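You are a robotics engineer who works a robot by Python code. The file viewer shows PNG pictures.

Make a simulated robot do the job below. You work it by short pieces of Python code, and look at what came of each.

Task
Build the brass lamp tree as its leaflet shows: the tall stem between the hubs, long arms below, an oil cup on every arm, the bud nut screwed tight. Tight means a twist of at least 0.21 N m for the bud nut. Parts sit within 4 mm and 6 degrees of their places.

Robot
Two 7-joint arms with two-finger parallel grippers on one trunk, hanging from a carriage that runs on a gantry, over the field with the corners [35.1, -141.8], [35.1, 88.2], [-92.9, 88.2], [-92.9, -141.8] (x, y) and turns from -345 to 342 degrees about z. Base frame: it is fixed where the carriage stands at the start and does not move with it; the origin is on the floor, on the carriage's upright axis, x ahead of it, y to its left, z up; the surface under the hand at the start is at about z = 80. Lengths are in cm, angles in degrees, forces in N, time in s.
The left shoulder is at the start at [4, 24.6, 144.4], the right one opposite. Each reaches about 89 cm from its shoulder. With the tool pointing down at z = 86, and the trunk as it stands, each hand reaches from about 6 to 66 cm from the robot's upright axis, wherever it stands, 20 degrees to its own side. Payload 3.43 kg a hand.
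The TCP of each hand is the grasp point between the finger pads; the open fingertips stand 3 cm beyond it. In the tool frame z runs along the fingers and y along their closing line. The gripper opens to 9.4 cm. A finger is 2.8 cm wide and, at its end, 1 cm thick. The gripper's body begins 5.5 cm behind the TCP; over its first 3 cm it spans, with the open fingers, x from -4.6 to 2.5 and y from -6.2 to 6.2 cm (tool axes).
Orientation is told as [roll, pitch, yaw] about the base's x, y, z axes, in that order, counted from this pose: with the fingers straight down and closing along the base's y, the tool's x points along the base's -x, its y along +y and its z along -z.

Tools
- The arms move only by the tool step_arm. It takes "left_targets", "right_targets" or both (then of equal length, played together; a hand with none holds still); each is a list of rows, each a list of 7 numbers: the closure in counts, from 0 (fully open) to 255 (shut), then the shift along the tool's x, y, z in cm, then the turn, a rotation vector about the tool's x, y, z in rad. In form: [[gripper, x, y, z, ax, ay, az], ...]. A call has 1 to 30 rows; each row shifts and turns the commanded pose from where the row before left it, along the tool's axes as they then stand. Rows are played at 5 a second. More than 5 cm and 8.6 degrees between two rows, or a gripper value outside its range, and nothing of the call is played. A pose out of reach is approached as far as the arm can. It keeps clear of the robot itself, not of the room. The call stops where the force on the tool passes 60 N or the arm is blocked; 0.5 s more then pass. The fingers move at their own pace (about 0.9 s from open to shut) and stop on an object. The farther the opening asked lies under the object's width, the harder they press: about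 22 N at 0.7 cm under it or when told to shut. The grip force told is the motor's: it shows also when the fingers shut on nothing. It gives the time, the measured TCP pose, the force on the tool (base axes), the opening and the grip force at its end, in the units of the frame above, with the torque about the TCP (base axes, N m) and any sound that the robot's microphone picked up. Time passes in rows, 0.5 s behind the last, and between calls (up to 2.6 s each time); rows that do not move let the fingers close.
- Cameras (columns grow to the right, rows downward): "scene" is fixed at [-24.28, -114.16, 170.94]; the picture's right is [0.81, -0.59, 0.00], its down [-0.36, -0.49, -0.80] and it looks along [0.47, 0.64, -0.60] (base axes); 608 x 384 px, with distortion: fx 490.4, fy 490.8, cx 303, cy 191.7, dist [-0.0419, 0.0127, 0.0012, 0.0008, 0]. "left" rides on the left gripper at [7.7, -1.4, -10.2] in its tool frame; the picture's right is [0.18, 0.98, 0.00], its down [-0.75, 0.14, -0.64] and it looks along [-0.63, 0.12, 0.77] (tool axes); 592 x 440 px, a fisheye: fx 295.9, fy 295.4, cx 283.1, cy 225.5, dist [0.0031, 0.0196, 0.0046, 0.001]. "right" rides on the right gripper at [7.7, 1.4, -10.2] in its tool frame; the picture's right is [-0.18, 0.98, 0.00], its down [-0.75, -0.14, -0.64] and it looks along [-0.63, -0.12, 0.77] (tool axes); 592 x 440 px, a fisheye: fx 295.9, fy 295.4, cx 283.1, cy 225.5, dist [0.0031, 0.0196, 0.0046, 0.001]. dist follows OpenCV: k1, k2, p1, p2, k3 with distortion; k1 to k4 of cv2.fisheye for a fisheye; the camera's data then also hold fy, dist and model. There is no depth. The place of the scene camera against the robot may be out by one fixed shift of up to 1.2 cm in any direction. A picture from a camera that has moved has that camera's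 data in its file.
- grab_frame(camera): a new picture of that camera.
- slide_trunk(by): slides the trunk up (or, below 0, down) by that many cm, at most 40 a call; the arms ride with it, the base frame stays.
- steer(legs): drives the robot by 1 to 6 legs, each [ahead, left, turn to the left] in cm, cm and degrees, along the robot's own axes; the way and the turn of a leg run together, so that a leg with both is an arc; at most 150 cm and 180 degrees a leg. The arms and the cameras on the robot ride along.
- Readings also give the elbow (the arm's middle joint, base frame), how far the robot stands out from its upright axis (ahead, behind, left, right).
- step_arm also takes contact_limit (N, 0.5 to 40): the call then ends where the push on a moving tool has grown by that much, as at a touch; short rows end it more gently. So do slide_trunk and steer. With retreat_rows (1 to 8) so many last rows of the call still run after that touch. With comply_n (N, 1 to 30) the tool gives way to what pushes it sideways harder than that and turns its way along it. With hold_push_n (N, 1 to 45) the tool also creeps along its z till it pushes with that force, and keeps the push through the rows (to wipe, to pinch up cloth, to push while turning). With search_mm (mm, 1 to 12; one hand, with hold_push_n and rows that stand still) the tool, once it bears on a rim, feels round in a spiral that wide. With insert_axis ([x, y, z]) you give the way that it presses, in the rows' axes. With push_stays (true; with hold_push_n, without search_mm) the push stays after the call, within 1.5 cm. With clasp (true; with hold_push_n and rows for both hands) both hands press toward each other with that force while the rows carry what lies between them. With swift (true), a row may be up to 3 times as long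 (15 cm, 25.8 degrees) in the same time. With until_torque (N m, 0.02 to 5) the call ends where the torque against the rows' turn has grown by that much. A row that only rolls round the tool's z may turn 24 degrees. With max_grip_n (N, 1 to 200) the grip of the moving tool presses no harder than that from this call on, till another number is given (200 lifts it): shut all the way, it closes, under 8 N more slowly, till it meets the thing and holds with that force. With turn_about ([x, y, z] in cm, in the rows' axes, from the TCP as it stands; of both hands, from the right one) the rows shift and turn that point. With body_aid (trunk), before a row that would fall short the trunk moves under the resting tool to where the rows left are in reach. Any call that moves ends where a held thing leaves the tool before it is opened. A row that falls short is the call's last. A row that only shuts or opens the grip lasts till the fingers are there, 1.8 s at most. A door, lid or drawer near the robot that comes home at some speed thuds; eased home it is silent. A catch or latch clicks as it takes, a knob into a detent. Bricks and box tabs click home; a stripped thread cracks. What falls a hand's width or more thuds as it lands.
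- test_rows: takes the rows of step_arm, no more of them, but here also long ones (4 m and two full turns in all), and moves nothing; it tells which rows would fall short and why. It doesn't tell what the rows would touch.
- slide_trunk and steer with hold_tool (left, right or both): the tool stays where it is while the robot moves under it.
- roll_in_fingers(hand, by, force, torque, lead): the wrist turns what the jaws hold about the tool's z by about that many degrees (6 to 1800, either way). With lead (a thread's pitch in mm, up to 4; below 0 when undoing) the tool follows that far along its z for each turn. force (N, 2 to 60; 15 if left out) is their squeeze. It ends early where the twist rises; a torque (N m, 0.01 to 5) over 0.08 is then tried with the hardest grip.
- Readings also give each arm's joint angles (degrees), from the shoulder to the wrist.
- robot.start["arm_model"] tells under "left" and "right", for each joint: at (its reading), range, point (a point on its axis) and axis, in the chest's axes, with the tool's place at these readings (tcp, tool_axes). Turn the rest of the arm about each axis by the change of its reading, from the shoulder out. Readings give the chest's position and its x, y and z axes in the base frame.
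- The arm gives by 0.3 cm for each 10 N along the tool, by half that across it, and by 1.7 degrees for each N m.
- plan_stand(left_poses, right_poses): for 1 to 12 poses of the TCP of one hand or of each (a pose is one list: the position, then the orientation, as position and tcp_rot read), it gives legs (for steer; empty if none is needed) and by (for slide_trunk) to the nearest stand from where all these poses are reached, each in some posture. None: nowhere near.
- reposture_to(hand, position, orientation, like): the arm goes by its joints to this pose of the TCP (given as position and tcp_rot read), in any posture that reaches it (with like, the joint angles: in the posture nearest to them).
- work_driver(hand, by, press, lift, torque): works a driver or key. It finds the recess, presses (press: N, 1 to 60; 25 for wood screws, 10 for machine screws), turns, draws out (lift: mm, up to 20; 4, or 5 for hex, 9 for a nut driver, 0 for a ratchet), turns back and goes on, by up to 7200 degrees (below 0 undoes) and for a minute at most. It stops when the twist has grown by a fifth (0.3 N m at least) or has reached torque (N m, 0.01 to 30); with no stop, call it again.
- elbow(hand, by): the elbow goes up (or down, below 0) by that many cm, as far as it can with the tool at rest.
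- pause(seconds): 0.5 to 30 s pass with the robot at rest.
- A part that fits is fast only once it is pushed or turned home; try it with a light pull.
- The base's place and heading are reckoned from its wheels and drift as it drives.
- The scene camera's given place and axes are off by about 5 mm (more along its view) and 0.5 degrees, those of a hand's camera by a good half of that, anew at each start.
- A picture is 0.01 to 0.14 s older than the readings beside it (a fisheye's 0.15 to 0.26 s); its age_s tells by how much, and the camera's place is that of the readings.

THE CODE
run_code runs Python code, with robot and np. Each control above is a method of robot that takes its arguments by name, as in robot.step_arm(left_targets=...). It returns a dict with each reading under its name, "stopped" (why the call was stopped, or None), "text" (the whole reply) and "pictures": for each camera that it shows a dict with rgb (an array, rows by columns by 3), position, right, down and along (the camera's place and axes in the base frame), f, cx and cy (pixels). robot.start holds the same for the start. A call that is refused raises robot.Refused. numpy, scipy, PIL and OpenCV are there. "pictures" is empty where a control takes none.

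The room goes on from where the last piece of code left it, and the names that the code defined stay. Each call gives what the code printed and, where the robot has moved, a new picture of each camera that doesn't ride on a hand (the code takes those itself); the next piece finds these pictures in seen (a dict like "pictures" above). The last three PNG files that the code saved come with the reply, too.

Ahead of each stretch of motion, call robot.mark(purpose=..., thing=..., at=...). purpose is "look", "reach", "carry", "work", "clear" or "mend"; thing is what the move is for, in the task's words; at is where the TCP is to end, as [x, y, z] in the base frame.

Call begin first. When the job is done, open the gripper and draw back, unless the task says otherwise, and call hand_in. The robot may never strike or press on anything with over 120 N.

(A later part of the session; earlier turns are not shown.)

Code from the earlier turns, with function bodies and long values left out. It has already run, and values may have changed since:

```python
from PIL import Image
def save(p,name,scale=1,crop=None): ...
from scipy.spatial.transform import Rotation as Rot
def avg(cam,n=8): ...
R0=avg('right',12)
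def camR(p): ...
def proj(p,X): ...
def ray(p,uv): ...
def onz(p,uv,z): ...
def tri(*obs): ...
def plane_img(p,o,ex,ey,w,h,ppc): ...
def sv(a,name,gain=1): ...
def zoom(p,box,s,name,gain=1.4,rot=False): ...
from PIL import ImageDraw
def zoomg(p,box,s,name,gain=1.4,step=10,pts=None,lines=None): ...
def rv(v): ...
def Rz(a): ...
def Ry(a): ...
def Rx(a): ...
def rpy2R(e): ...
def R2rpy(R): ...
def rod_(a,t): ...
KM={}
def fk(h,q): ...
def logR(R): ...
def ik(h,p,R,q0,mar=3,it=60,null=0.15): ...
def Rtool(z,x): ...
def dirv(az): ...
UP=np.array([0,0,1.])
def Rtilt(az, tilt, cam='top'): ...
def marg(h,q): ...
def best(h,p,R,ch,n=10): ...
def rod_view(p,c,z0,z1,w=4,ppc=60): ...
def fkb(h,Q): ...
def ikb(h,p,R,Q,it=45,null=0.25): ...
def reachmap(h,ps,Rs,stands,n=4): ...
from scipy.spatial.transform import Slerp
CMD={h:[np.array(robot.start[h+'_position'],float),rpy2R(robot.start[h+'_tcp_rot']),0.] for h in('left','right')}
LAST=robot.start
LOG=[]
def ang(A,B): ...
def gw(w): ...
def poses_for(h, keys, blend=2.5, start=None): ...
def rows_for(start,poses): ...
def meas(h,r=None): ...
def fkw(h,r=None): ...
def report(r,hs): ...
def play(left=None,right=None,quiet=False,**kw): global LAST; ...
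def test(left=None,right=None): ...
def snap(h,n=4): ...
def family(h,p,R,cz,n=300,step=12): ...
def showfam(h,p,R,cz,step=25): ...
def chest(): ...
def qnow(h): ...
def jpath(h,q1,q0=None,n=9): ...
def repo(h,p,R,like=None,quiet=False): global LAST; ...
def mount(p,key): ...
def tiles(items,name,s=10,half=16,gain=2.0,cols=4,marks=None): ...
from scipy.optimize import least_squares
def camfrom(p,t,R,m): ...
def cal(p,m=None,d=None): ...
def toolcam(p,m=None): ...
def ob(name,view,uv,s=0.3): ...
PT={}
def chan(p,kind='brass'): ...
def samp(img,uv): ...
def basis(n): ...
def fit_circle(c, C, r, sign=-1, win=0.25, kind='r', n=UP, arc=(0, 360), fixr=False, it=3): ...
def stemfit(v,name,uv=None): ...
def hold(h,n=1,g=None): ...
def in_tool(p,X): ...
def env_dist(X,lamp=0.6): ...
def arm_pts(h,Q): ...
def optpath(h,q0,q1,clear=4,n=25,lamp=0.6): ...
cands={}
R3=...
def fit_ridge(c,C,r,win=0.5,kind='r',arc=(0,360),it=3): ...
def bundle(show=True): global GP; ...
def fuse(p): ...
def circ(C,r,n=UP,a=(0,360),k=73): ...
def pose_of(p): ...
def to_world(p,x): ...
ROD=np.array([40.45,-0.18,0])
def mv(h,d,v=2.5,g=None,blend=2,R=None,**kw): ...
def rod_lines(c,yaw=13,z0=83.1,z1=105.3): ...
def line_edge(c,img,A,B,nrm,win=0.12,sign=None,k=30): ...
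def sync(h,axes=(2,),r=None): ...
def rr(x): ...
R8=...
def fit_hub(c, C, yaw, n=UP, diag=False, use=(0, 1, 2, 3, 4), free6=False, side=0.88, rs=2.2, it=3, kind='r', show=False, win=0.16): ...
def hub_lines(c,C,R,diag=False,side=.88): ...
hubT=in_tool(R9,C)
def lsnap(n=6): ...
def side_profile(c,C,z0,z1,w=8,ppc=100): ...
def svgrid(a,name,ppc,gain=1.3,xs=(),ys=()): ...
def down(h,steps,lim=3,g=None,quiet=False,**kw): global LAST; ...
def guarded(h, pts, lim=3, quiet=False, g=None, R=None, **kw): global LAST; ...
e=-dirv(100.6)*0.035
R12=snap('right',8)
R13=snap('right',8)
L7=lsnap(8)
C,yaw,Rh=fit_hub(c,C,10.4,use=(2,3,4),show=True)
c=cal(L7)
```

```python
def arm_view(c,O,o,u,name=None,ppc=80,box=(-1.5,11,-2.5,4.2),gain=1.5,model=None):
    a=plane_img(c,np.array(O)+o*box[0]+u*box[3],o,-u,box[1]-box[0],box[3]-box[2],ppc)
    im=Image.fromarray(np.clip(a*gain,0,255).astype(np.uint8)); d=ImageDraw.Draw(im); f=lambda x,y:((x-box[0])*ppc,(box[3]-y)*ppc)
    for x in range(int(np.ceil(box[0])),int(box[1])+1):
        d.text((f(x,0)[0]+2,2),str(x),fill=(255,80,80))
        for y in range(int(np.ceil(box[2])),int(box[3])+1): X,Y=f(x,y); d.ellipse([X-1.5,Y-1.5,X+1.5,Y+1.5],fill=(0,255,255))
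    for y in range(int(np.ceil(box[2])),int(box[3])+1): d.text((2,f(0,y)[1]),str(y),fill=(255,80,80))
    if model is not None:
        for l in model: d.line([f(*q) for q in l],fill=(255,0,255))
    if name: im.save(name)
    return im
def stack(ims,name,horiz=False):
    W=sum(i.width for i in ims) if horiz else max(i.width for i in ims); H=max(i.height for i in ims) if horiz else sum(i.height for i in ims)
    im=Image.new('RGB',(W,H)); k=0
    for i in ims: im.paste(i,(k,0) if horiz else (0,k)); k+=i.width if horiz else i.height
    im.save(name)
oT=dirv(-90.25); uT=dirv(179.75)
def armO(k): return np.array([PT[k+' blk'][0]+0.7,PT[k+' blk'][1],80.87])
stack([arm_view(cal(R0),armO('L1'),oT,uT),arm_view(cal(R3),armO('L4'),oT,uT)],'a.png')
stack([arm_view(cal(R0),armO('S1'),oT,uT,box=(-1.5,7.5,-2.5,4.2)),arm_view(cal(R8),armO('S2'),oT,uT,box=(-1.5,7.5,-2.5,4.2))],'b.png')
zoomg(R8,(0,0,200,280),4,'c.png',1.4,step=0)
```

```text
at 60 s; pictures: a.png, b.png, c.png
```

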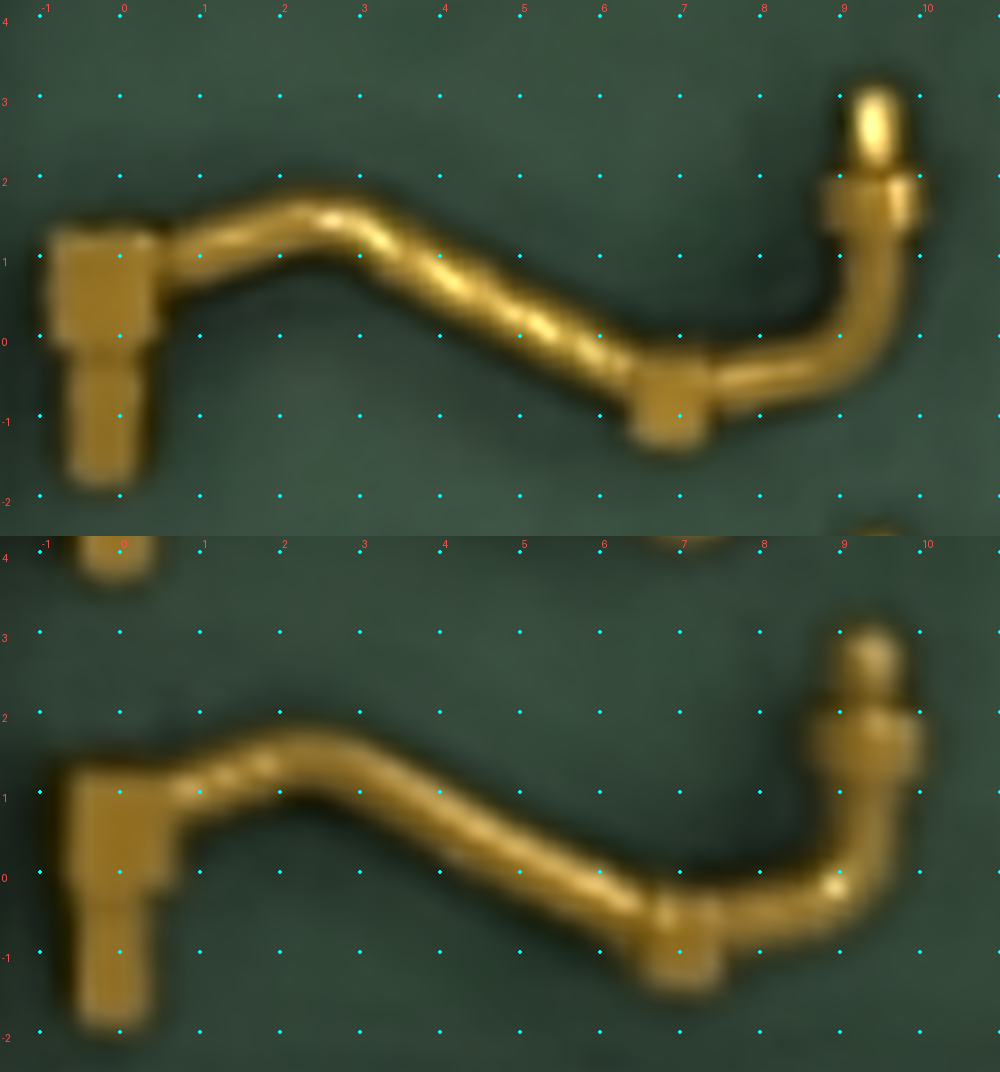

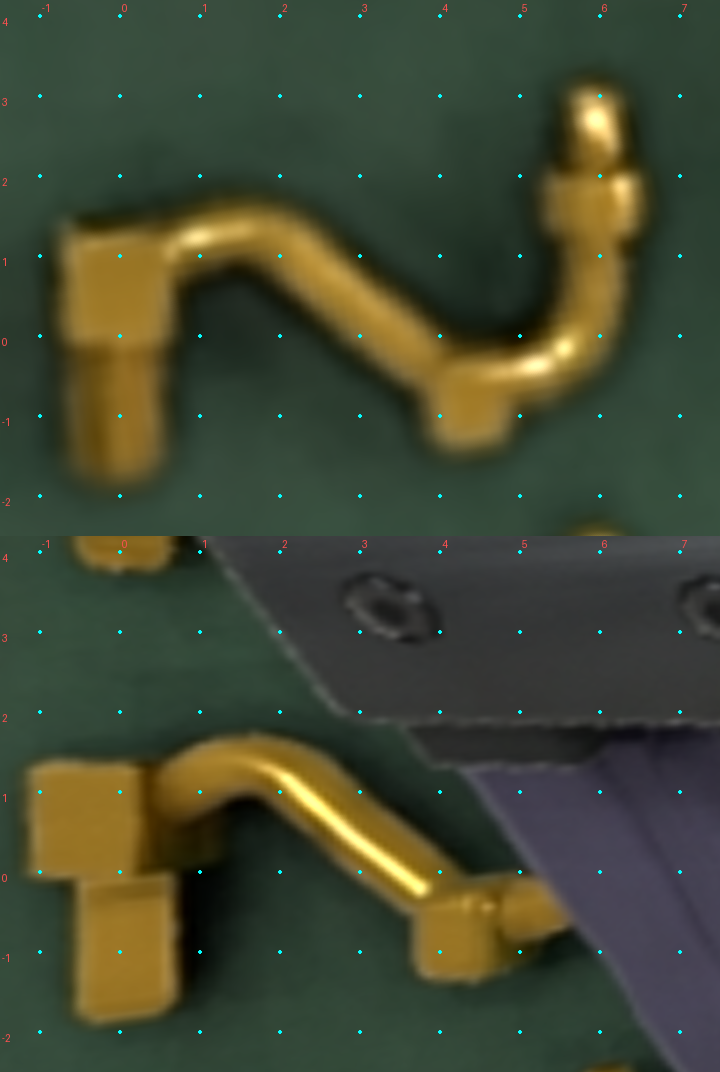

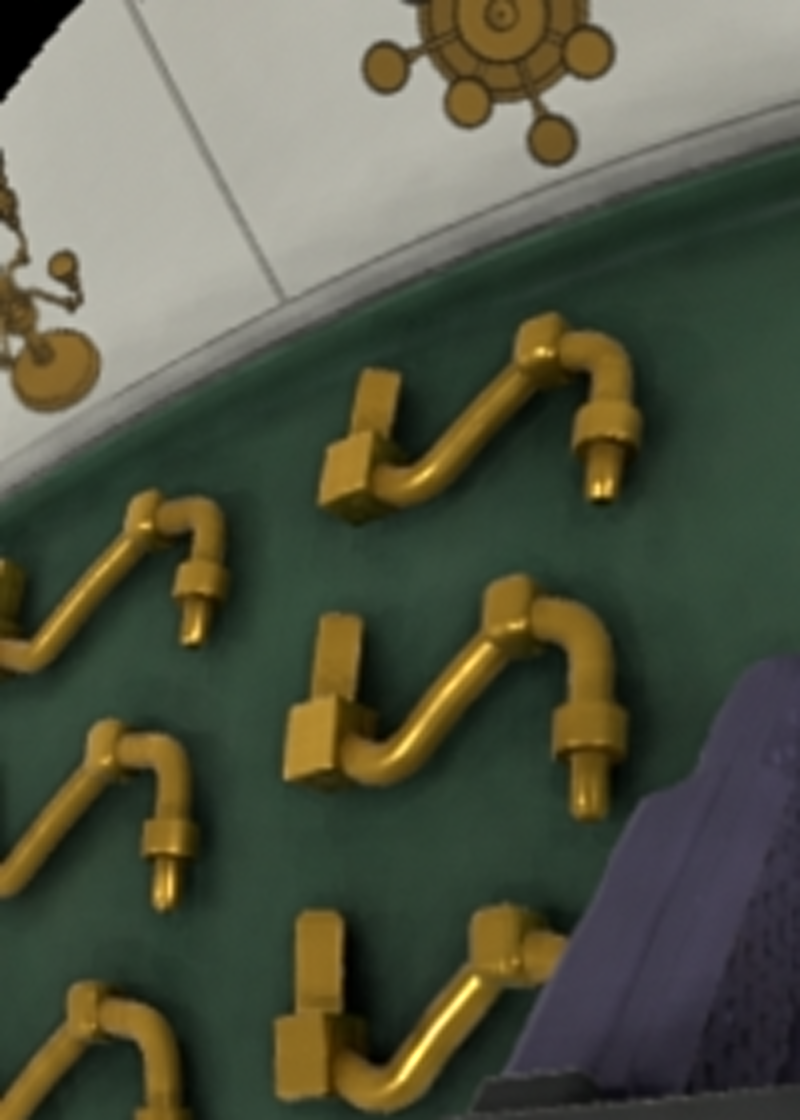

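```python
def AF(O,az):  # upright arm frame: origin, axes (o,u,n)
    o=dirv(az); return np.array(O,float),np.c_[o,UP,np.cross(o,UP)]
def grip_giver(kind):
    if kind=='L':
        a=np.radians(25.9); return np.array([4.7,0.47,-2.55]),Rtool([0,0,1],[-np.cos(a),np.sin(a),0])
    return np.array([6.0,2.05,-2.55]),Rtool([0,0,1],[0,1,0])
def grip_recv(tilt=20,tip=(0.75,0.2)):
    t=np.radians(tilt); z=np.array([-np.sin(t),-np.cos(t),0]); return np.array([tip[0],tip[1],0])-3*z,Rtool(z,[1,0,0])
def tool_at(F,g): return F[0]+F[1]@g[0],F[1]@g[1]
def trayF(k): return armO(k),np.c_[oT,uT,np.cross(oT,uT)]
YAW=10.3; ROD=np.array([40.48,-0.14,0]); ZH=90.05
for k in('L1','L4','S1','S4'):
    print('pick',k); showfam('right',*tool_at(trayF(k),grip_giver(k[0])),144.6,step=30)
for az,r_,z in((190,7,99),(170,7,99)):
    F=AF(ROD+dirv(az)*r_+UP*z,az); print('give',az); showfam('right',*tool_at(F,grip_giver('L')),144.6,step=30); print('recv'); showfam('left',*tool_at(F,grip_recv()),144.6,step=30)
F=AF(ROD+dirv(190)*8+UP*106,190); print('giveS'); showfam('right',*tool_at(F,grip_giver('S')),144.6,step=30); print('recv'); showfam('left',*tool_at(F,grip_recv()),144.6,step=30)
for az in(YAW,YAW+90,YAW+180,YAW+270):
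    print('ins',az); showfam('left',*tool_at(AF(ROD+dirv(az)*2.2+UP*ZH,az),grip_recv()),144.6,step=30)
```

```text
pick L1
    [  77   31 -147   92  -26  -12 -147] m 0 elbow [ 33. -41. 135.]
    [  55   45 -108   89  -46  -23 -167] m 5 elbow [ 25. -47. 129.]
    [ 23  44 -58  87 -60 -40 172] m 0 elbow [ 16. -46. 121.]
    [  7  34 -28  85 -67 -54 156] m 16 elbow [ 10. -42. 116.]
    [ -6  12   2  87 -57 -75 120] m 27 elbow [  4. -32. 111.]
    [ -9  -6   4  91  32 -80  27] m 17 elbow [  2. -21. 111.]
    [-11   1   7  93 -12 -81  70] m 24 elbow [  1. -25. 111.]
    [ -3 -13  10  87  58 -75  -3] m 10 elbow [  5. -17. 111.]
    [ 76 -23 145  91  30 -14 -93] m 0 elbow [ 34. -13. 135.]
pick L4
    [  74   16 -147   55  -28   16 -149] m 0 elbow [ 35. -33. 133.]
    [  64   23 -117   49  -47    4 -172] m 0 elbow [ 32. -35. 129.]
    [ 55  25 -92  45 -56 -10 172] m 0 elbow [ 30. -36. 126.]
    [ 44  24 -58  42 -61 -32 152] m 20 elbow [ 27. -36. 122.]
    [ 33  19 -28  44 -57 -54 131] m 27 elbow [ 24. -34. 119.]
    [ 23  10  -5  53 -38 -71 101] m 33 elbow [ 20. -30. 115.]
    [ 19   3   2  58 -10 -77  71] m 26 elbow [ 18. -27. 114.]
    [ 20  -3   6  57  21 -76  39] m 20 elbow [ 19. -23. 114.]
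    [ 28 -10  19  49  48 -66   7] m 13 elbow [ 22. -19. 116.]
    [ 45 -18  63  42  61 -33 -31] m 5 elbow [ 29. -17. 122.]
    [ 57 -18  97  45  56 -10 -52] m 5 elbow [ 32. -17. 126.]
    [ 69 -14 129  51  42   8 -74] m 9 elbow [ 34. -19. 131.]
pick S1
    [  76   51 -147   86  -22   -5  127] m 0 elbow [ 25. -50. 137.]
    [  56   60 -112   85  -37  -12  112] m 35 elbow [ 19. -53. 133.]
    [ 35  62 -80  83 -46 -18 102] m 38 elbow [ 15. -53. 129.]
    [ 14  57 -48  81 -55 -27  91] m 29 elbow [ 11. -52. 125.]
    [  0  45 -17  79 -63 -41  76] m 21 elbow [  7. -48. 120.]
    [ -6  25  13  78 -67 -62  53] m 17 elbow [  4. -39. 114.]
    [ -5   9  30  82 -52 -77  22] m 32 elbow [  4. -32. 111.]
    [  0  -6  31  85  32 -81 -63] m 17 elbow [  7. -23. 111.]
    [ -5  -3  32  87  -2 -82 -30] m 20 elbow [  4. -25. 111.]
    [  9 -10  38  81  57 -74 -93] m 13 elbow [ 11. -21. 112.]
    [  33  -18   74   79   66  -49 -131] m 5 elbow [ 23. -17. 117.]
    [  58  -14  113   81   54  -26 -155] m 9 elbow [ 32. -19. 126.]
pick S4
    [  71   30 -146   49  -25   21  132] m 1 elbow [ 32. -40. 132.]
    [  60   35 -110   41  -47    8  105] m 37 elbow [ 29. -42. 129.]
    [ 48  34 -70  34 -58 -13  80] m 26 elbow [ 27. -41. 125.]
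    [ 39  32 -40  33 -59 -33  63] m 25 elbow [ 25. -41. 123.]
    [ 30  26  -9  38 -52 -55  42] m 32 elbow [ 22. -39. 119.]
    [ 22  16  13  48 -31 -71  11] m 39 elbow [ 19. -35. 116.]
    [ 22   7  21  52   8 -75 -30] m 30 elbow [ 19. -30. 115.]
    [ 29   2  29  46  36 -69 -60] m 25 elbow [ 23. -27. 116.]
    [ 41  -1  52  36  55 -50 -91] m 22 elbow [ 28. -27. 120.]
    [  54    1   90   33   59  -19 -118] m 24 elbow [ 31. -28. 125.]
    [  63    3  122   39   51    4 -141] m 25 elbow [ 33. -29. 128.]
give 190
    [  62   31 -147   86   54   42  -53] m 0 elbow [ 29. -40. 128.]
    [  50   43 -118   91   18   49  -73] m 29 elbow [ 24. -46. 126.]
    [ 34  46 -90  91 -13  50 -91] m 53 elbow [ 19. -47. 123.]
    [  18   41  -61   88  -44   45 -109] m 40 elbow [ 14. -45. 119.]
    [   6   28  -32   81  -75   31 -125] m 9 elbow [ 10. -39. 114.]
recv
    [ 105  -23 -136  113  -52  -18 -129] m 0 elbow [ 34.   9. 150.]
    [  80   -4 -115  109  -83  -34 -142] m 1 elbow [ 37.  20. 137.]
    [  48   10 -111  109   84 -115   37] m 0 elbow [ 28.  27. 121.]
    [  34   15  -94  113   54 -107   50] m 8 elbow [ 22.  31. 117.]
    [  21   17  -76  115   19 -103   67] m 12 elbow [ 17.  31. 114.]
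    [  10   13  -60  115  -16 -103   86] m 12 elbow [ 12.  29. 112.]
    [   3    5  -47  113  -46 -105  101] m 10 elbow [  8.  25. 111.]
    [  -5  -10  -31  109  -81 -113  117] m 2 elbow [  4.  17. 111.]
give 170
    [  56   28 -147   94   62   18  -60] m 0 elbow [ 28. -39. 125.]
    [  40   42 -116   98   33   29  -75] m 31 elbow [ 20. -45. 123.]
    [ 20  45 -85  99   6  32 -89] m 45 elbow [ 13. -46. 120.]
    [   0   39  -53   99  -22   31 -103] m 45 elbow [  6. -44. 117.]
    [ -12   24  -25   95  -52   23 -119] m 32 elbow [  0. -37. 113.]
    [ -16    1    4   89  -84    4 -133] m 0 elbow [ -2. -25. 111.]
recv
    [ 111  -23 -145  121  -35  -26 -149] m 0 elbow [ 33.  10. 153.]
    [  87    2 -123  119  -66  -37 -165] m 7 elbow [ 38.  23. 141.]
    [  37   19 -100  116   84 -103    7] m 0 elbow [ 23.  33. 118.]
    [ 23  22 -83 120  54 -97  21] m 18 elbow [ 17.  35. 115.]
    [ 11  22 -67 122  21 -95  38] m 20 elbow [ 12.  35. 113.]
    [  3  18 -52 122 -12 -95  57] m 20 elbow [  7.  33. 112.]
    [ -3  10 -40 120 -44 -96  74] m 19 elbow [  5.  29. 111.]
    [  -7   -2  -28  118  -74 -101   89] m 10 elbow [  3.  22. 111.]
giveS
    [  74   42 -147  109   39   38 -128] m 0 elbow [ 29. -46. 135.]
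    [  55   54 -114  110    8   42 -141] m 31 elbow [ 21. -50. 131.]
    [  34   56  -84  110  -15   41 -151] m 21 elbow [ 16. -51. 127.]
    [  13   51  -54  109  -38   38 -161] m 11 elbow [ 11. -49. 122.]
    [  -2   35  -25  105  -68   29 -172] m 0 elbow [  6. -43. 116.]
recv
    [ 120  -23 -129  122  -50  -10 -124] m 0 elbow [ 31.   9. 158.]
    [  95   -8 -114  119  -80  -21 -132] m 4 elbow [ 37.  17. 146.]
    [  28   15  -79  123   24 -115   66] m 0 elbow [ 20.  31. 115.]
    [  13   10  -61  124   -7 -114   77] m 1 elbow [ 13.  28. 112.]
ins 10.3
    [  85  -10 -147   63  -34   38    6] m 0 elbow [ 37.  17. 139.]
    [  74   -4 -119   52  -65   22  -20] m 19 elbow [ 36.  20. 134.]
    [ 61  -3 -88  40 -82  -5 -38] m 2 elbow [ 34.  20. 129.]
    [  30  -17  -33   46   74 -108  150] m 6 elbow [ 22.  13. 118.]
    [  21  -15  -24   63   31 -106 -172] m 0 elbow [ 18.  15. 115.]
    [  18  -17  -11   66  -12 -106 -140] m 6 elbow [ 17.  14. 115.]
    [  22  -20    1   60  -46 -107 -113] m 3 elbow [ 19.  13. 116.]
    [  33  -19   11   41  -82 -107  -80] m 2 elbow [ 24.  14. 119.]
ins 100.3
    [  90    9 -147   98  -13   -8   93] m 0 elbow [ 38.  28. 142.]
    [  72   25 -117   97  -37  -15   73] m 30 elbow [ 34.  37. 133.]
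    [ 51  30 -87  94 -53 -25  58] m 31 elbow [ 28.  39. 125.]
    [ 30  25 -56  92 -67 -39  44] m 17 elbow [ 21.  37. 118.]
    [ 13   9 -25  89 -80 -60  26] m 4 elbow [ 14.  29. 112.]
    [  -4  -21  -13   94   54  -86 -123] m 2 elbow [  5.  12. 113.]
    [ -7 -19 -11  98  23 -87 -96] m 4 elbow [  3.  13. 113.]
    [ -6 -18   1  96 -39 -87 -43] m 5 elbow [  4.  14. 112.]
    [  2 -13   2  90 -76 -83  -6] m 8 elbow [  8.  17. 112.]
ins 190.3
    [  91  -21 -147   96  -45  -20 -143] m 0 elbow [ 35.  11. 143.]
    [  67    2 -115   92  -69  -43 -168] m 4 elbow [ 35.  23. 130.]
    [ 44   9 -84  89 -81 -65 172] m 0 elbow [ 28.  27. 120.]
    [ 14   9 -72  94  57 -86  26] m 27 elbow [ 13.  27. 112.]
    [ 15  14 -68  98  18 -87  61] m 28 elbow [ 14.  30. 112.]
    [ 15  14 -62  99 -14 -87  87] m 28 elbow [ 14.  30. 113.]
    [ 24   9 -60  91 -72 -83 142] m 12 elbow [ 19.  28. 114.]
    [  5  -4 -60  89  82 -73 -13] m 2 elbow [  9.  20. 111.]
ins 280.3
    [  69  -23 -122   43  -80    0  -98] m 0 elbow [ 32.   9. 132.]
    [  31  -18  -69   46   76 -108   86] m 5 elbow [ 21.  11. 118.]
    [  27  -11  -63   60   45 -107  114] m 8 elbow [ 20.  15. 116.]
    [  23  -10  -52   66    9 -106  141] m 9 elbow [ 19.  16. 115.]
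    [  22  -12  -41   65  -25 -106  167] m 5 elbow [ 18.  15. 115.]
    [  23  -16  -33   58  -51 -107 -172] m 0 elbow [ 19.  14. 116.]
    [  33  -21  -26   39  -84 -106 -141] m 0 elbow [ 23.  11. 120.]
at 60 s; pictures: none, as the robot has not moved
```

```python
def simq(h,q,poses,ch,W=np.ones(7),sub=3,null=0.0,p0=None):
    rg=KM[h]['rg']; q=np.array(q,float); out=[]; x,R,_,_=fk(h,q); pp,Rp=x+ch,R
    for p2,R2,*_ in poses:
        dr=logR(R2@Rp.T)
        for k in range(1,sub+1):
            p=pp+(p2-pp)*k/sub-ch; Rt=rv(dr*k/sub)@Rp
            for it in range(3):
                x,Rc,Pj,A=fk(h,q); e=np.r_[p-x,logR(Rt@Rc.T)*20]; J=np.vstack([np.cross(A,x-Pj).T,A.T*20]); w=W.copy()
                for _ in range(3):
                    Jw=J*w; Ji=Jw.T@np.linalg.inv(Jw@Jw.T+0.05*np.eye(6)); dq=(Ji@e)*w
                    b=((q+np.degrees(dq)<rg[:,0])|(q+np.degrees(dq)>rg[:,1]))&(w>0)
                    if not b.any(): break
                    w[b]=0
                q=np.clip(q+np.degrees(dq),rg[:,0],rg[:,1])
        x,Rc,_,_=fk(h,q); out.append(np.r_[q,np.linalg.norm(np.r_[p2-ch-x,logR(R2@Rc.T)*20])]); pp,Rp=p2,R2
    return np.array(out)
prev=None
for r_,c_ in LOG:
    q=np.array(r_['right_joint angles'])
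    if prev is not None and np.linalg.norm(c_['right'][0]-prev[1][0])>2:
        n=10; sl_=Slerp([0,1],Rot.from_matrix([prev[1][1],c_['right'][1]]))
        ps=[(prev[1][0]+(c_['right'][0]-prev[1][0])*i/n,sl_(i/n).as_matrix()) for i in range(1,n+1)]
        print(r_['time'],prev[0].round(),'->',q.round(),'sim',simq('right',prev[0],ps,np.array(r_['chest position']))[-1].round(),'elbow',r_['right_elbow'])
    prev=(q,c_['right'])
print(simq('left',robot.start['left_joint angles'],cands['e'],chest()).round()[::2]); print(qnow('left'))
```

```text
7.3 [ 26.  82. -85.  98.  18. -14. -95.] -> [ 28.  55. -83.  61.  17.  -4. -95.] sim [ 28.  55. -84.  61.  17.  -5. -95.   0.] elbow [14.5, -50.61, 124.98]
15.3 [ 28.  55. -83.  61.  17.  -4. -95.] -> [  50.   41.  -93.  132.   14.  -80. -110.] sim [  51.   38. -100.  131.   39.  -81. -130.    0.] elbow [25.1, -44.21, 126.38]
16.8 [  50.   41.  -93.  132.   14.  -80. -110.] -> [  56.   31. -102.  127.   13.  -86. -101.] sim [  57.   31. -102.  127.   15.  -86. -102.    0.] elbow [29.25, -39.4, 126.7]
20.2 [  56.   31. -102.  127.   13.  -86. -101.] -> [  61.   29. -110.  124.   14.  -83.  -95.] sim [  61.   29. -110.  124.   14.  -83.  -95.    0.] elbow [30.5, -38.68, 128.32]
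23.6 [  61.   29. -110.  124.   14.  -83.  -95.] -> [  65.   22. -125.  114.   22.  -78.  -88.] sim [  65.   22. -125.  114.   19.  -78.  -86.    0.] elbow [32.51, -35.05, 129.41]
31.5 [  65.   22. -125.  114.   22.  -78.  -88.] -> [  55.   11. -136.   87.   27.  -65.  -80.] sim [  54.   11. -135.   86.   28.  -65.  -81.    0.] elbow [30.27, -28.98, 123.25]
33.7 [  55.   11. -136.   87.   27.  -65.  -80.] -> [  60.    8. -146.   97.   38.  -75.  -80.] sim [  60.    9. -146.   97.   37.  -75.  -80.    0.] elbow [32.11, -27.8, 125.47]
38.0 [  60.    8. -146.   97.   38.  -75.  -80.] -> [  38.   60. -118.   67.   36.  -12.  -82.] sim [  52.   54. -146.   66.   43.  -20.  -68.    0.] elbow [14.75, -52.36, 128.5]
43.7 [  38.   60. -118.   67.   36.  -12.  -82.] -> [  63.   32. -114.  129.   37.  -86. -114.] sim [  70.   24. -127.  127.   71.  -88. -134.    0.] elbow [30.43, -40.1, 129.9]
45.1 [  63.   32. -114.  129.   37.  -86. -114.] -> [  63.   26. -114.  125.   36.  -88. -111.] sim [  63.   26. -114.  125.   36.  -88. -112.    0.] elbow [31.73, -36.93, 128.69]
52.2 [  62.   25. -116.  123.   35.  -86. -108.] -> [  63.   24. -120.  120.   35.  -84. -105.] sim [  63.   24. -120.  120.   36.  -84. -106.    0.] elbow [31.71, -35.85, 128.73]
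60.0 [  63.   24. -120.  120.   35.  -84. -105.] -> [  53.   16. -128.   95.   37.  -69.  -96.] sim [  53.   16. -128.   95.   37.  -69.  -96.    0.] elbow [29.28, -31.83, 123.21]
[[  35.  -15.  -34.   77.   18. -114.   19.    0.]
 [  31.   -9.  -38.   84.   15. -109.   17.    0.]
 [  26.   -2.  -41.   94.   13. -102.   14.    0.]
 [  21.    5.  -41.  102.   11.  -93.   10.    0.]
 [  13.    9.  -34.  110.    6.  -83.    2.    0.]
 [   1.   -1.  -16.  116.   -8.  -78.  -15.    0.]
 [  -2.  -22.    5.  119.  -27.  -85.  -35.    0.]
 [  -2.  -22.    1.  123.    1.  -98.  -67.    0.]
 [  -2.  -22.    0.  126.   -1. -111.  -72.    0.]
 [  -6.  -10.  -11.  131.   19. -113.  -84.    3.]]
[ 63.8  49.5 -70.7 125.9 -78.4 -12.6  83.2]
at 60 s; pictures: none, as the robot has not moved
```

```python
gL=grip_giver('L')
for az in (100.3,190.3):
    print('direct',az); showfam('right',*tool_at(AF(ROD+dirv(az)*2.2+UP*(ZH+1),az),gL),144.6,step=22)
pk,Rk=tool_at(trayF('L1'),gL); print(pk,R2rpy(Rk))
p0=CMD['right'][0]
s_rel=poses_for('right',[(None,None,gw(8),-1),(None,None,None,-1.5),(p0-dirv(10.8)*5.5+UP*2.0,None,None,2.2)],blend=1.5)
s_go=poses_for('right',[([33,-14,94],Rtilt(50,30),gw(3.2)),(pk+UP*5,Rk,None)],start=s_rel[-1])
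print(simq('right',qnow('right'),s_rel+s_go,chest()).round()[::3])
test(right=s_rel+s_go)
s_dn=poses_for('right',[(pk,None,None,1.5)],start=s_go[-1])
pi_,Ri_=tool_at(AF(ROD+dirv(100.3)*2.2+UP*(ZH+3),100.3),gL)
s_c=poses_for('right',[(pk+UP*5,None,None,2),([28,-16,95],Rtilt(60,50),None),([27,4,96],Ri_,None),(pi_,Ri_,None,2)],start=s_dn[-1])
print(simq('right',qnow('right'),s_rel+s_go+s_dn+s_c,chest()).round()[len(s_rel+s_go)::3])
test(right=s_rel+s_go+s_dn+s_c)
```

```text
direct 100.3
    [  13   -5 -105   43   84  -14  -71] m 0 elbow [ 11. -18. 112.]
    [  3  -4 -82  51  73   8 -82] m 11 elbow [  6. -19. 111.]
    [ -8  -6 -59  59  55  26 -98] m 17 elbow [  1. -19. 111.]
    [ -17  -11  -39   66   30   36 -118] m 12 elbow [ -3. -16. 112.]
    [ -22  -17  -24   68    8   39 -135] m 6 elbow [ -5. -13. 114.]
direct 190.3
    [  40   13 -144   32   84   47  -15] m 0 elbow [ 23. -30. 117.]
    [  43   21 -132   50   61   56  -36] m 15 elbow [ 25. -34. 119.]
    [  43   26 -121   58   39   61  -54] m 26 elbow [ 24. -37. 120.]
    [  40   30 -107   63   14   63  -74] m 40 elbow [ 23. -39. 120.]
    [ 36  31 -95  63  -9  63 -90] m 52 elbow [ 22. -39. 120.]
    [  32   29  -83   60  -31   61 -107] m 52 elbow [ 21. -38. 119.]
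    [  30   25  -71   54  -53   58 -124] m 31 elbow [ 21. -36. 117.]
    [  29   18  -59   40  -76   51 -144] m 8 elbow [ 21. -32. 116.]
[ 35.62 -27.82  83.42] [  0.     0.   -64.35]
[[  53.   16. -128.   95.   37.  -69.  -96.    0.]
 [  54.   16. -131.   97.   40.  -71.  -97.    0.]
 [  60.    9. -145.  103.   53.  -80.  -96.    0.]
 [  62.   25. -140.  112.   36.  -65. -100.    0.]
 [  74.   41. -140.  118.    6.  -41.  -97.    0.]
 [  83.   41. -146.  115.   -8.  -25. -106.    0.]
 [  86.   39. -147.  109.  -19.  -17. -122.    0.]
 [  85.   36. -147.  102.  -28.  -14. -140.    0.]]
test n=24: every row is in reach
[[  84.   35. -147.  100.  -30.  -14. -145.    0.]
 [  79.   32. -147.   94.  -28.  -13. -146.    0.]
 [  78.   32. -147.   92.  -27.  -13. -147.    0.]
 [  84.   36. -146.  101.  -29.  -13. -145.    0.]
 [  82.   48. -143.  109.  -17.  -13. -140.    0.]
 [  74.   57. -140.  115.    1.  -12. -137.    0.]
 [  60.   59. -137.  117.   24.  -11. -134.    0.]
 [  44.   52. -131.  112.   47.   -9. -127.    0.]
 [  28.   40. -123.  103.   66.   -7. -118.    0.]
 [  15.   26. -114.   91.   80.   -5. -108.    0.]
 [   1.   10.  -97.   76.   84.    2.  -96.    0.]
 [   2.    3.  -91.   66.   81.    2.  -89.    0.]
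 [   5.   -1.  -88.   58.   76.    2.  -85.    0.]]
test n=62: every row is in reach
at 60 s; pictures: scene
```

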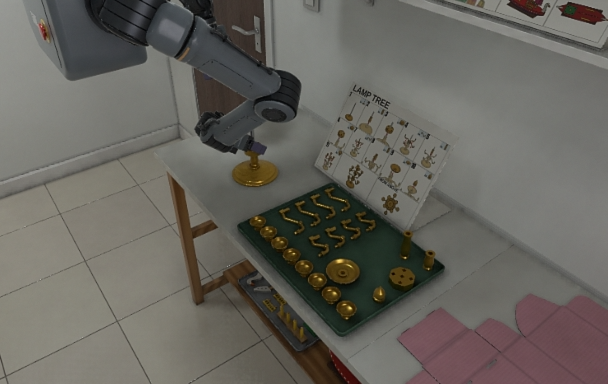

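```python
robot.mark(purpose='clear',thing='round hub',at=list(s_rel[-1][0]))
r=play(right=s_rel,quiet=True)
robot.mark(purpose='reach',thing='long arm',at=list(pk))
r=play(right=s_go)
R14=snap('right',8); L8=lsnap(8)
def rect(x0,x1,y0,y1): return [(x0,y0),(x1,y0),(x1,y1),(x0,y1),(x0,y0)]
MODL=[[(0.6,1.0),(2.5,1.5),(6.9,-.55),(8.7,-.35),(9.5,.5),(9.5,3.1)],rect(-.6,.6,0,1.4),rect(-.4,.4,-1.8,0),rect(8.9,10.1,1.3,2.0)]
arm_view(cal(R14),armO('L1'),oT,uT,'a.png',ppc=100,model=MODL)
c=cal(L8); C,yaw,Rh=fit_hub(c,ROD+UP*ZH,10.3,use=(1,2,3),show=True,win=.2)
zoomg(L8,(235,85,305,145),14,'b.png',1.3,step=0,lines=hub_lines(c,C,Rh)+[proj(c,circ(C,3))])
zoomg(R14,(0,0,592,300),2,'c.png',1.3,step=0)
```

```text
t 65.9 stopped: None chest [0.09, -0.09, 144.67] []
right cmd [ 35.62 -27.82  88.42] meas-cmd [-0.05 -0.01 -0.12] [-0.04  0.09 -0.25] fk-cmd [ 0.08 -0.16 -0.02] [-0.11  0.09 -0.21]
   F [-0.2, -0.1, 1.0] T [0.01, 0.02, 0.02] w 3.19 fg 0.1 q [  75   44 -129  100  -42  -18 -154]
hub [40.39 -0.16 90.05] yaw 10.41 normal [-0.  0.] side 0.791 res 0.0132 84
at 66 s; pictures: scene, a.png, b.png, c.png
```

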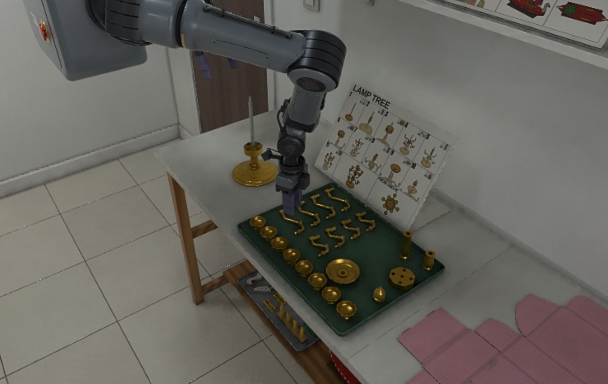

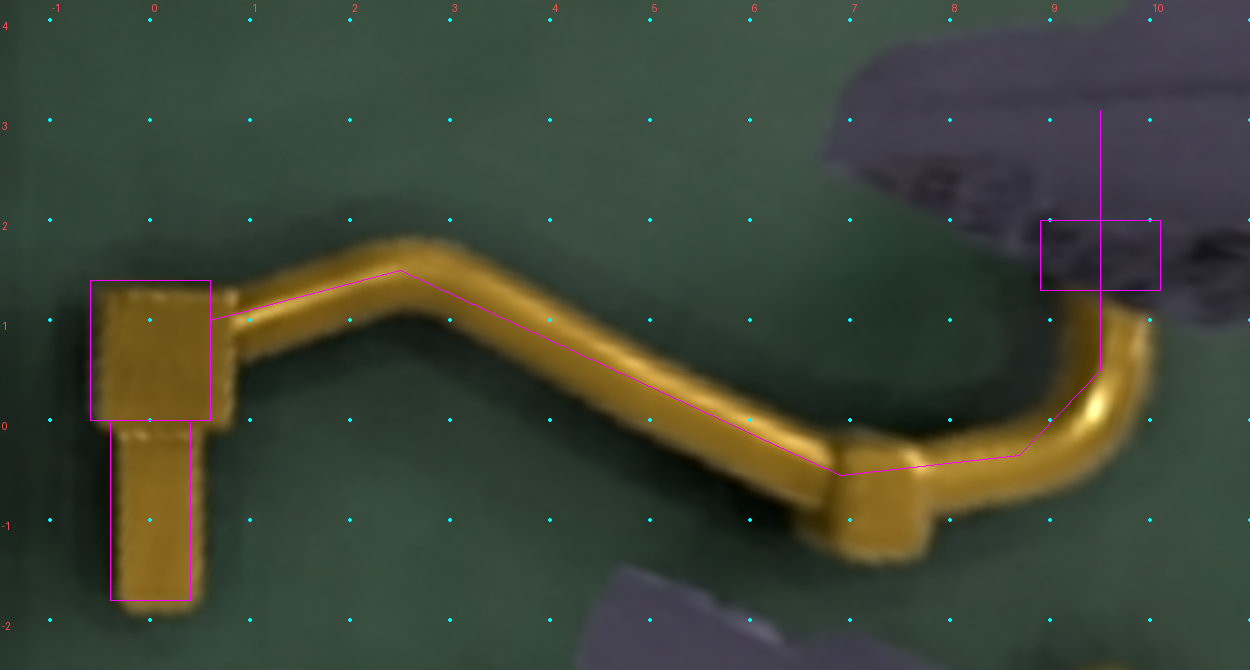

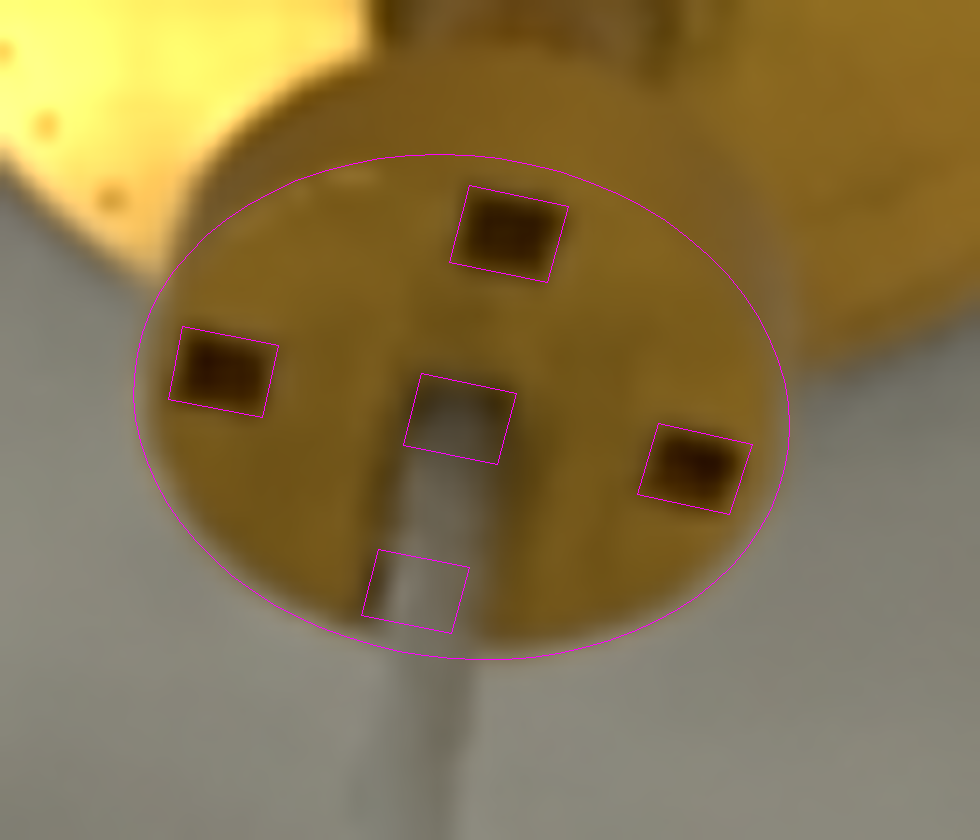

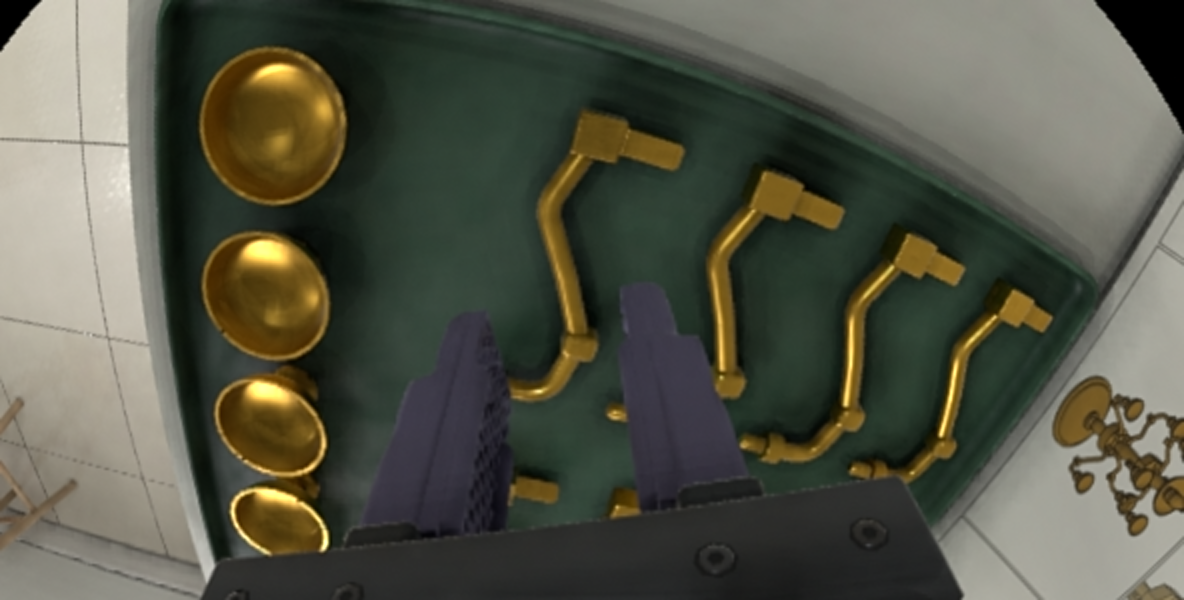

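```python
def chroma(p):
    a=np.asarray(p['rgb'],float); return a[...,0]-0.9*a[...,1]+0.0*a[...,2]
def strip_fit(c,O,o,u,A,B,half,win=0.25,img=None,k=24):
    # both edges of a strip from A to B (arm coordinates); gives centre line and width
    img=np.minimum(chan(c,'r'),75) if img is None else img
    A=np.array(A,float);B=np.array(B,float); t=(B-A)/np.linalg.norm(B-A); n=np.array([-t[1],t[0]]); W=lambda q:O+q[0]*o+q[1]*u; N=n[0]*o+n[1]*u; off=[]
    for sg in(1,-1):
        E,g=line_edge(c,img,W(A+sg*half*n),W(B+sg*half*n),sg*N,win=win,sign=-1,k=k); off.append((E-W(A))@N)
    s=np.linspace(0,np.linalg.norm(B-A),k); m=(off[0]+off[1])/2; f=least_squares(lambda x:x[0]+x[1]*(s-s.mean())-m,[0,0],loss='cauchy',f_scale=.02)
    mid=(A+B)/2+f.x[0]*n; return mid,np.degrees(np.arctan2(t[1],t[0])+np.arctan(f.x[1])),np.median(off[0]-off[1])
c=cal(R14)
for k in('L1','L2','L3'):
    print(k,strip_fit(c,armO(k),oT,uT,(3.3,1.2),(6.2,-.27),.35),strip_fit(c,armO(k)+UP*.4,oT,uT,(0.05,-1.5),(0.05,-.3),.4))
```

```text
L1 (array([4.74, 0.44]), np.float64(-28.24539788568771), np.float64(0.7367450129855171)) (array([ 0.04, -0.9 ]), np.float64(90.29363321401985), np.float64(0.8444938523621786))
L2 (array([4.71, 0.38]), np.float64(-27.97525445716624), np.float64(0.7382096798079132)) (array([ 0.04, -0.9 ]), np.float64(90.66652243958336), np.float64(0.8646514149234926))
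L3 (array([4.7 , 0.36]), np.float64(-28.897848375727115), np.float64(0.7766322569059483)) (array([ 0.05, -0.9 ]), np.float64(90.7222488267078), np.float64(0.8806469304576814))
at 66 s; pictures: none, as the robot has not moved
```

```python
def grip_L(mid=(4.75,0.43),slope=28.2,flip=False):
    a=np.radians(slope); x=np.array([-np.cos(a),np.sin(a),0]); return np.array([mid[0],mid[1],-2.55]),Rtool([0,0,1],-x if flip else x)
gL=grip_L(); pk,Rk=tool_at(trayF('L1'),gL)
r=play(right=poses_for('right',[(pk+UP*1.2,Rk,gw(2.6),2),(pk,None,None,0.8)],blend=1.5))
R15=snap('right',6)
r=play(right=hold('right',1,255))
R16=snap('right',6)
stack([arm_view(cal(R15),armO('L1'),oT,uT,ppc=100,model=MODL,box=(-1.5,8,-2.5,2.5)),arm_view(cal(R16),armO('L1'),oT,uT,ppc=100,model=MODL,box=(-1.5,8,-2.5,2.5))],'a.png')
for p in(R15,R16): print(strip_fit(cal(p),armO('L1')+UP*.4,oT,uT,(0.05,-1.5),(0.05,-.3),.4))
zoomg(R16,(200,0,400,280),4,'b.png',1.5,step=10)
```

```text
t 67.2 stopped: None chest [0.1, -0.1, 144.67] []
right cmd [ 35.66 -27.87  83.42] meas-cmd [ 0.03 -0.13 -0.03] [-0.05  0.09 -0.05] fk-cmd [ 0.09 -0.17  0.04] [-0.03  0.05 -0.21]
   F [-0.4, -1.3, 3.2] T [0.06, -0.04, 0.03] w 2.58 fg 0.0 q [  69   39 -130   90  -36  -17 -159]
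t 68.0 stopped: None chest [0.1, -0.11, 144.67] []
right cmd [ 35.66 -27.87  83.42] meas-cmd [-0.13 -0.05  0.03] [-0.05  0.09 -0.05] fk-cmd [ 0.07 -0.12  0.13] [-0.04  0.04 -0.07]
   F [0.1, -0.7, 6.0] T [0.02, 0.03, -0.01] w 0.65 fg 21.5 q [  69   39 -130   91  -36  -17 -159]
(array([ 0.06, -0.9 ]), np.float64(89.82168160202787), np.float64(0.8230623899721052))
(array([-0. , -0.9]), np.float64(89.4012732452971), np.float64(0.824341893688497))
at 68 s; pictures: scene, a.png, b.png
```

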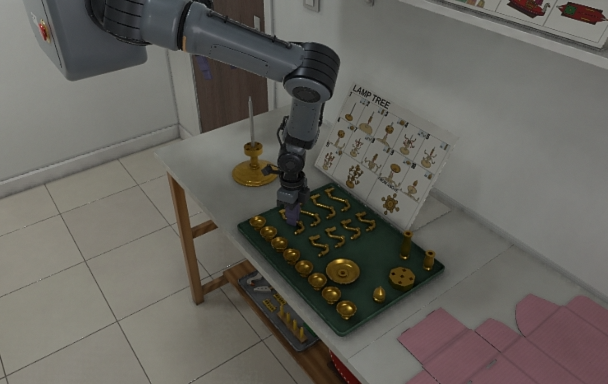

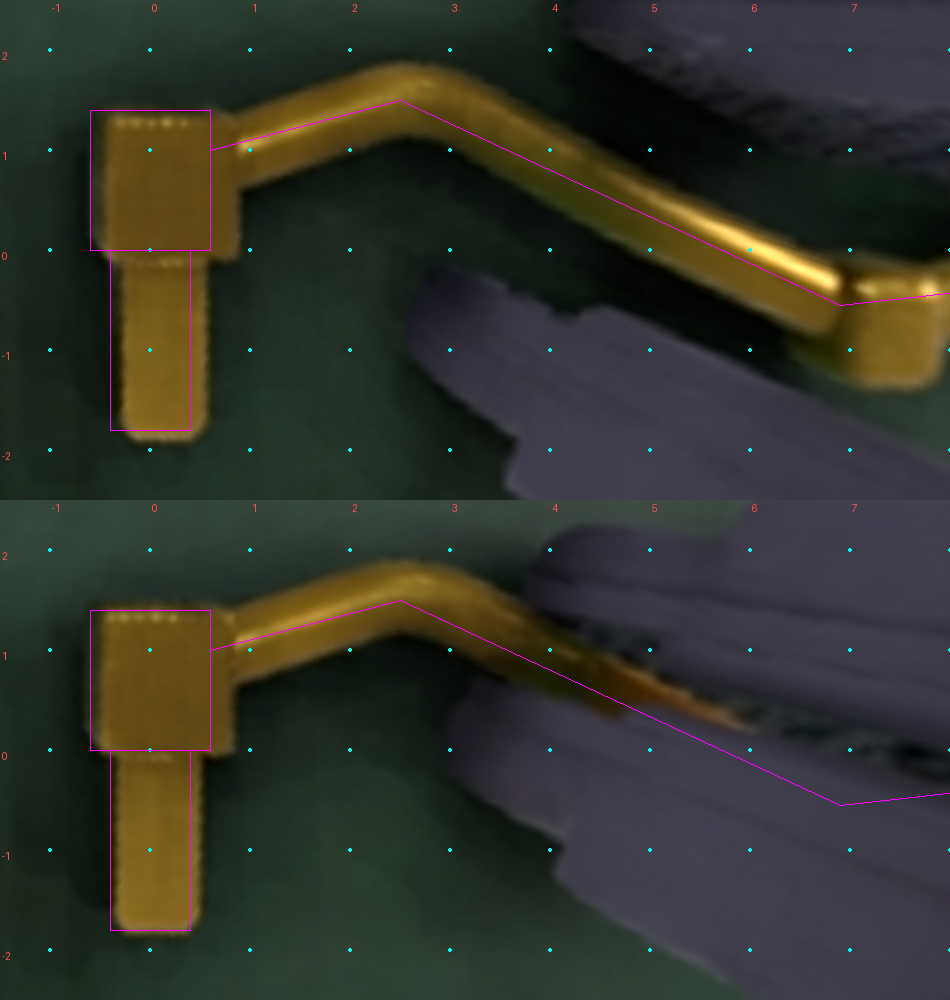

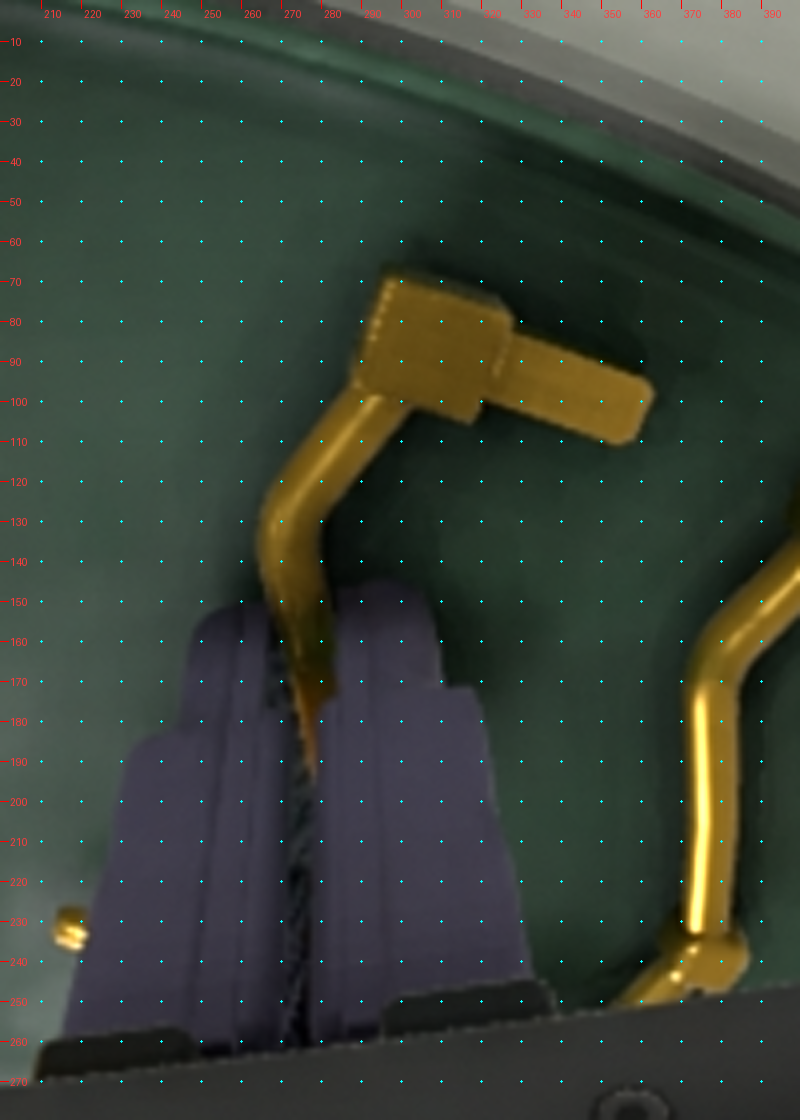

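```python
def edge_at(c,O,o,u,A,B,nrm,win=.25,img=None,sign=-1):
    img=np.minimum(chan(c,'r'),75) if img is None else img; W=lambda q:O+q[0]*o+q[1]*u; N=nrm[0]*o+nrm[1]*u
    E,g=line_edge(c,img,W(A),W(B),N,win=win,sign=sign,k=10); return np.median((E-O)@N)
for p in(R14,R15,R16):
    c=cal(p); O=armO('L1')
    print('block',[round(edge_at(c,O+UP*.65,oT,uT,*e),3) for e in(((-.55,.2),(-.55,1.1),(-1,0)),((.7,.1),(.7,.5),(1,0)),((-.3,1.35),(.4,1.35),(0,1)))],'peg tip',round(edge_at(c,O+UP*.45,oT,uT,(-.15,-1.8),(.25,-1.8),(0,-1)),3))
c=cal(R16); O=armO('L1')+UP*0.1
mid,an,w=strip_fit(c,O+UP*.4,oT,uT,(0.0,-1.5),(0.0,-.3),.4); tipu=-edge_at(c,O+UP*.3,oT,uT,(-.15,-1.8),(.25,-1.8),(0,-1))
da=np.radians(an-90); o2=np.cos(da)*oT+np.sin(da)*uT; u2=-np.sin(da)*oT+np.cos(da)*uT
O2=O+mid[0]*oT+mid[1]*uT+u2*(tipu+1.8-mid[1]); t,R=pose_of(R16)
INH=(R.T@(O2-t),R.T@np.c_[o2,u2,np.cross(o2,u2)]); print(INH,an,mid,tipu)
def tool_for(F,inh): R=F[1]@inh[1].T; return F[0]-R@inh[0],R
az=100.4; pi_,Ri_=tool_for(AF(ROD+dirv(az)*2.2+UP*(ZH+1.8+0.8),az),INH); print(pi_)
pk=CMD['right'][0]
s=poses_for('right',[(pk+UP*5,None,None,2),([28,-16,95],Rtilt(60,50),None),([28.5,3.5,96.5],Ri_,None),(pi_+UP*1.5,Ri_,None,2.5),(pi_,None,None,1)])
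X,rad,x,_=arm_pts('right',simq('right',qnow('right'),s,chest())[:,:7]); print((env_dist(X,3)-rad).min(1).round(1))
print(np.round([np.linalg.norm((p+R@(INH[0]+INH[1]@np.array([-.6,0,0]))-ROD)[:2]) for p,R,g in s],1))
t=test(right=s)
```

```text
block [np.float64(0.582), np.float64(0.717), np.float64(1.351)] peg tip 1.818
block [np.float64(0.556), np.float64(0.729), np.float64(1.408)] peg tip 1.752
block [np.float64(0.602), np.float64(0.668), np.float64(1.471)] peg tip 1.679
(array([4.09, 2.54, 2.49]), array([[-0.89,  0.46, -0.  ],
       [-0.46, -0.89,  0.  ],
       [ 0.  ,  0.  ,  1.  ]])) 89.33795117825127 [-0.02 -0.9 ] -1.6977627835588032
[36.77  6.3  93.01]
[-0.6  0.5  2.3  3.7  4.5  5.1  5.8  6.5  7.3  8.2  9.2 10.2 11.2 11.5 11.3 10.1  9.   8.   6.9  6.   5.2  4.5  4.   3.9  3.8  3.1  1.7  0.4  0.1  0.2  0.2
  0.2]
[22.8 22.8 22.7 22.2 21.2 20.  18.9 18.  17.2 16.5 15.9 15.5 15.  14.3 13.5 12.7 12.  11.3 10.6 10.   9.5  9.1  8.8  8.6  8.3  7.3  5.4  3.2  1.8  1.6  1.6
  1.6]
test n=32: every row is in reach
at 68 s; pictures: scene
```

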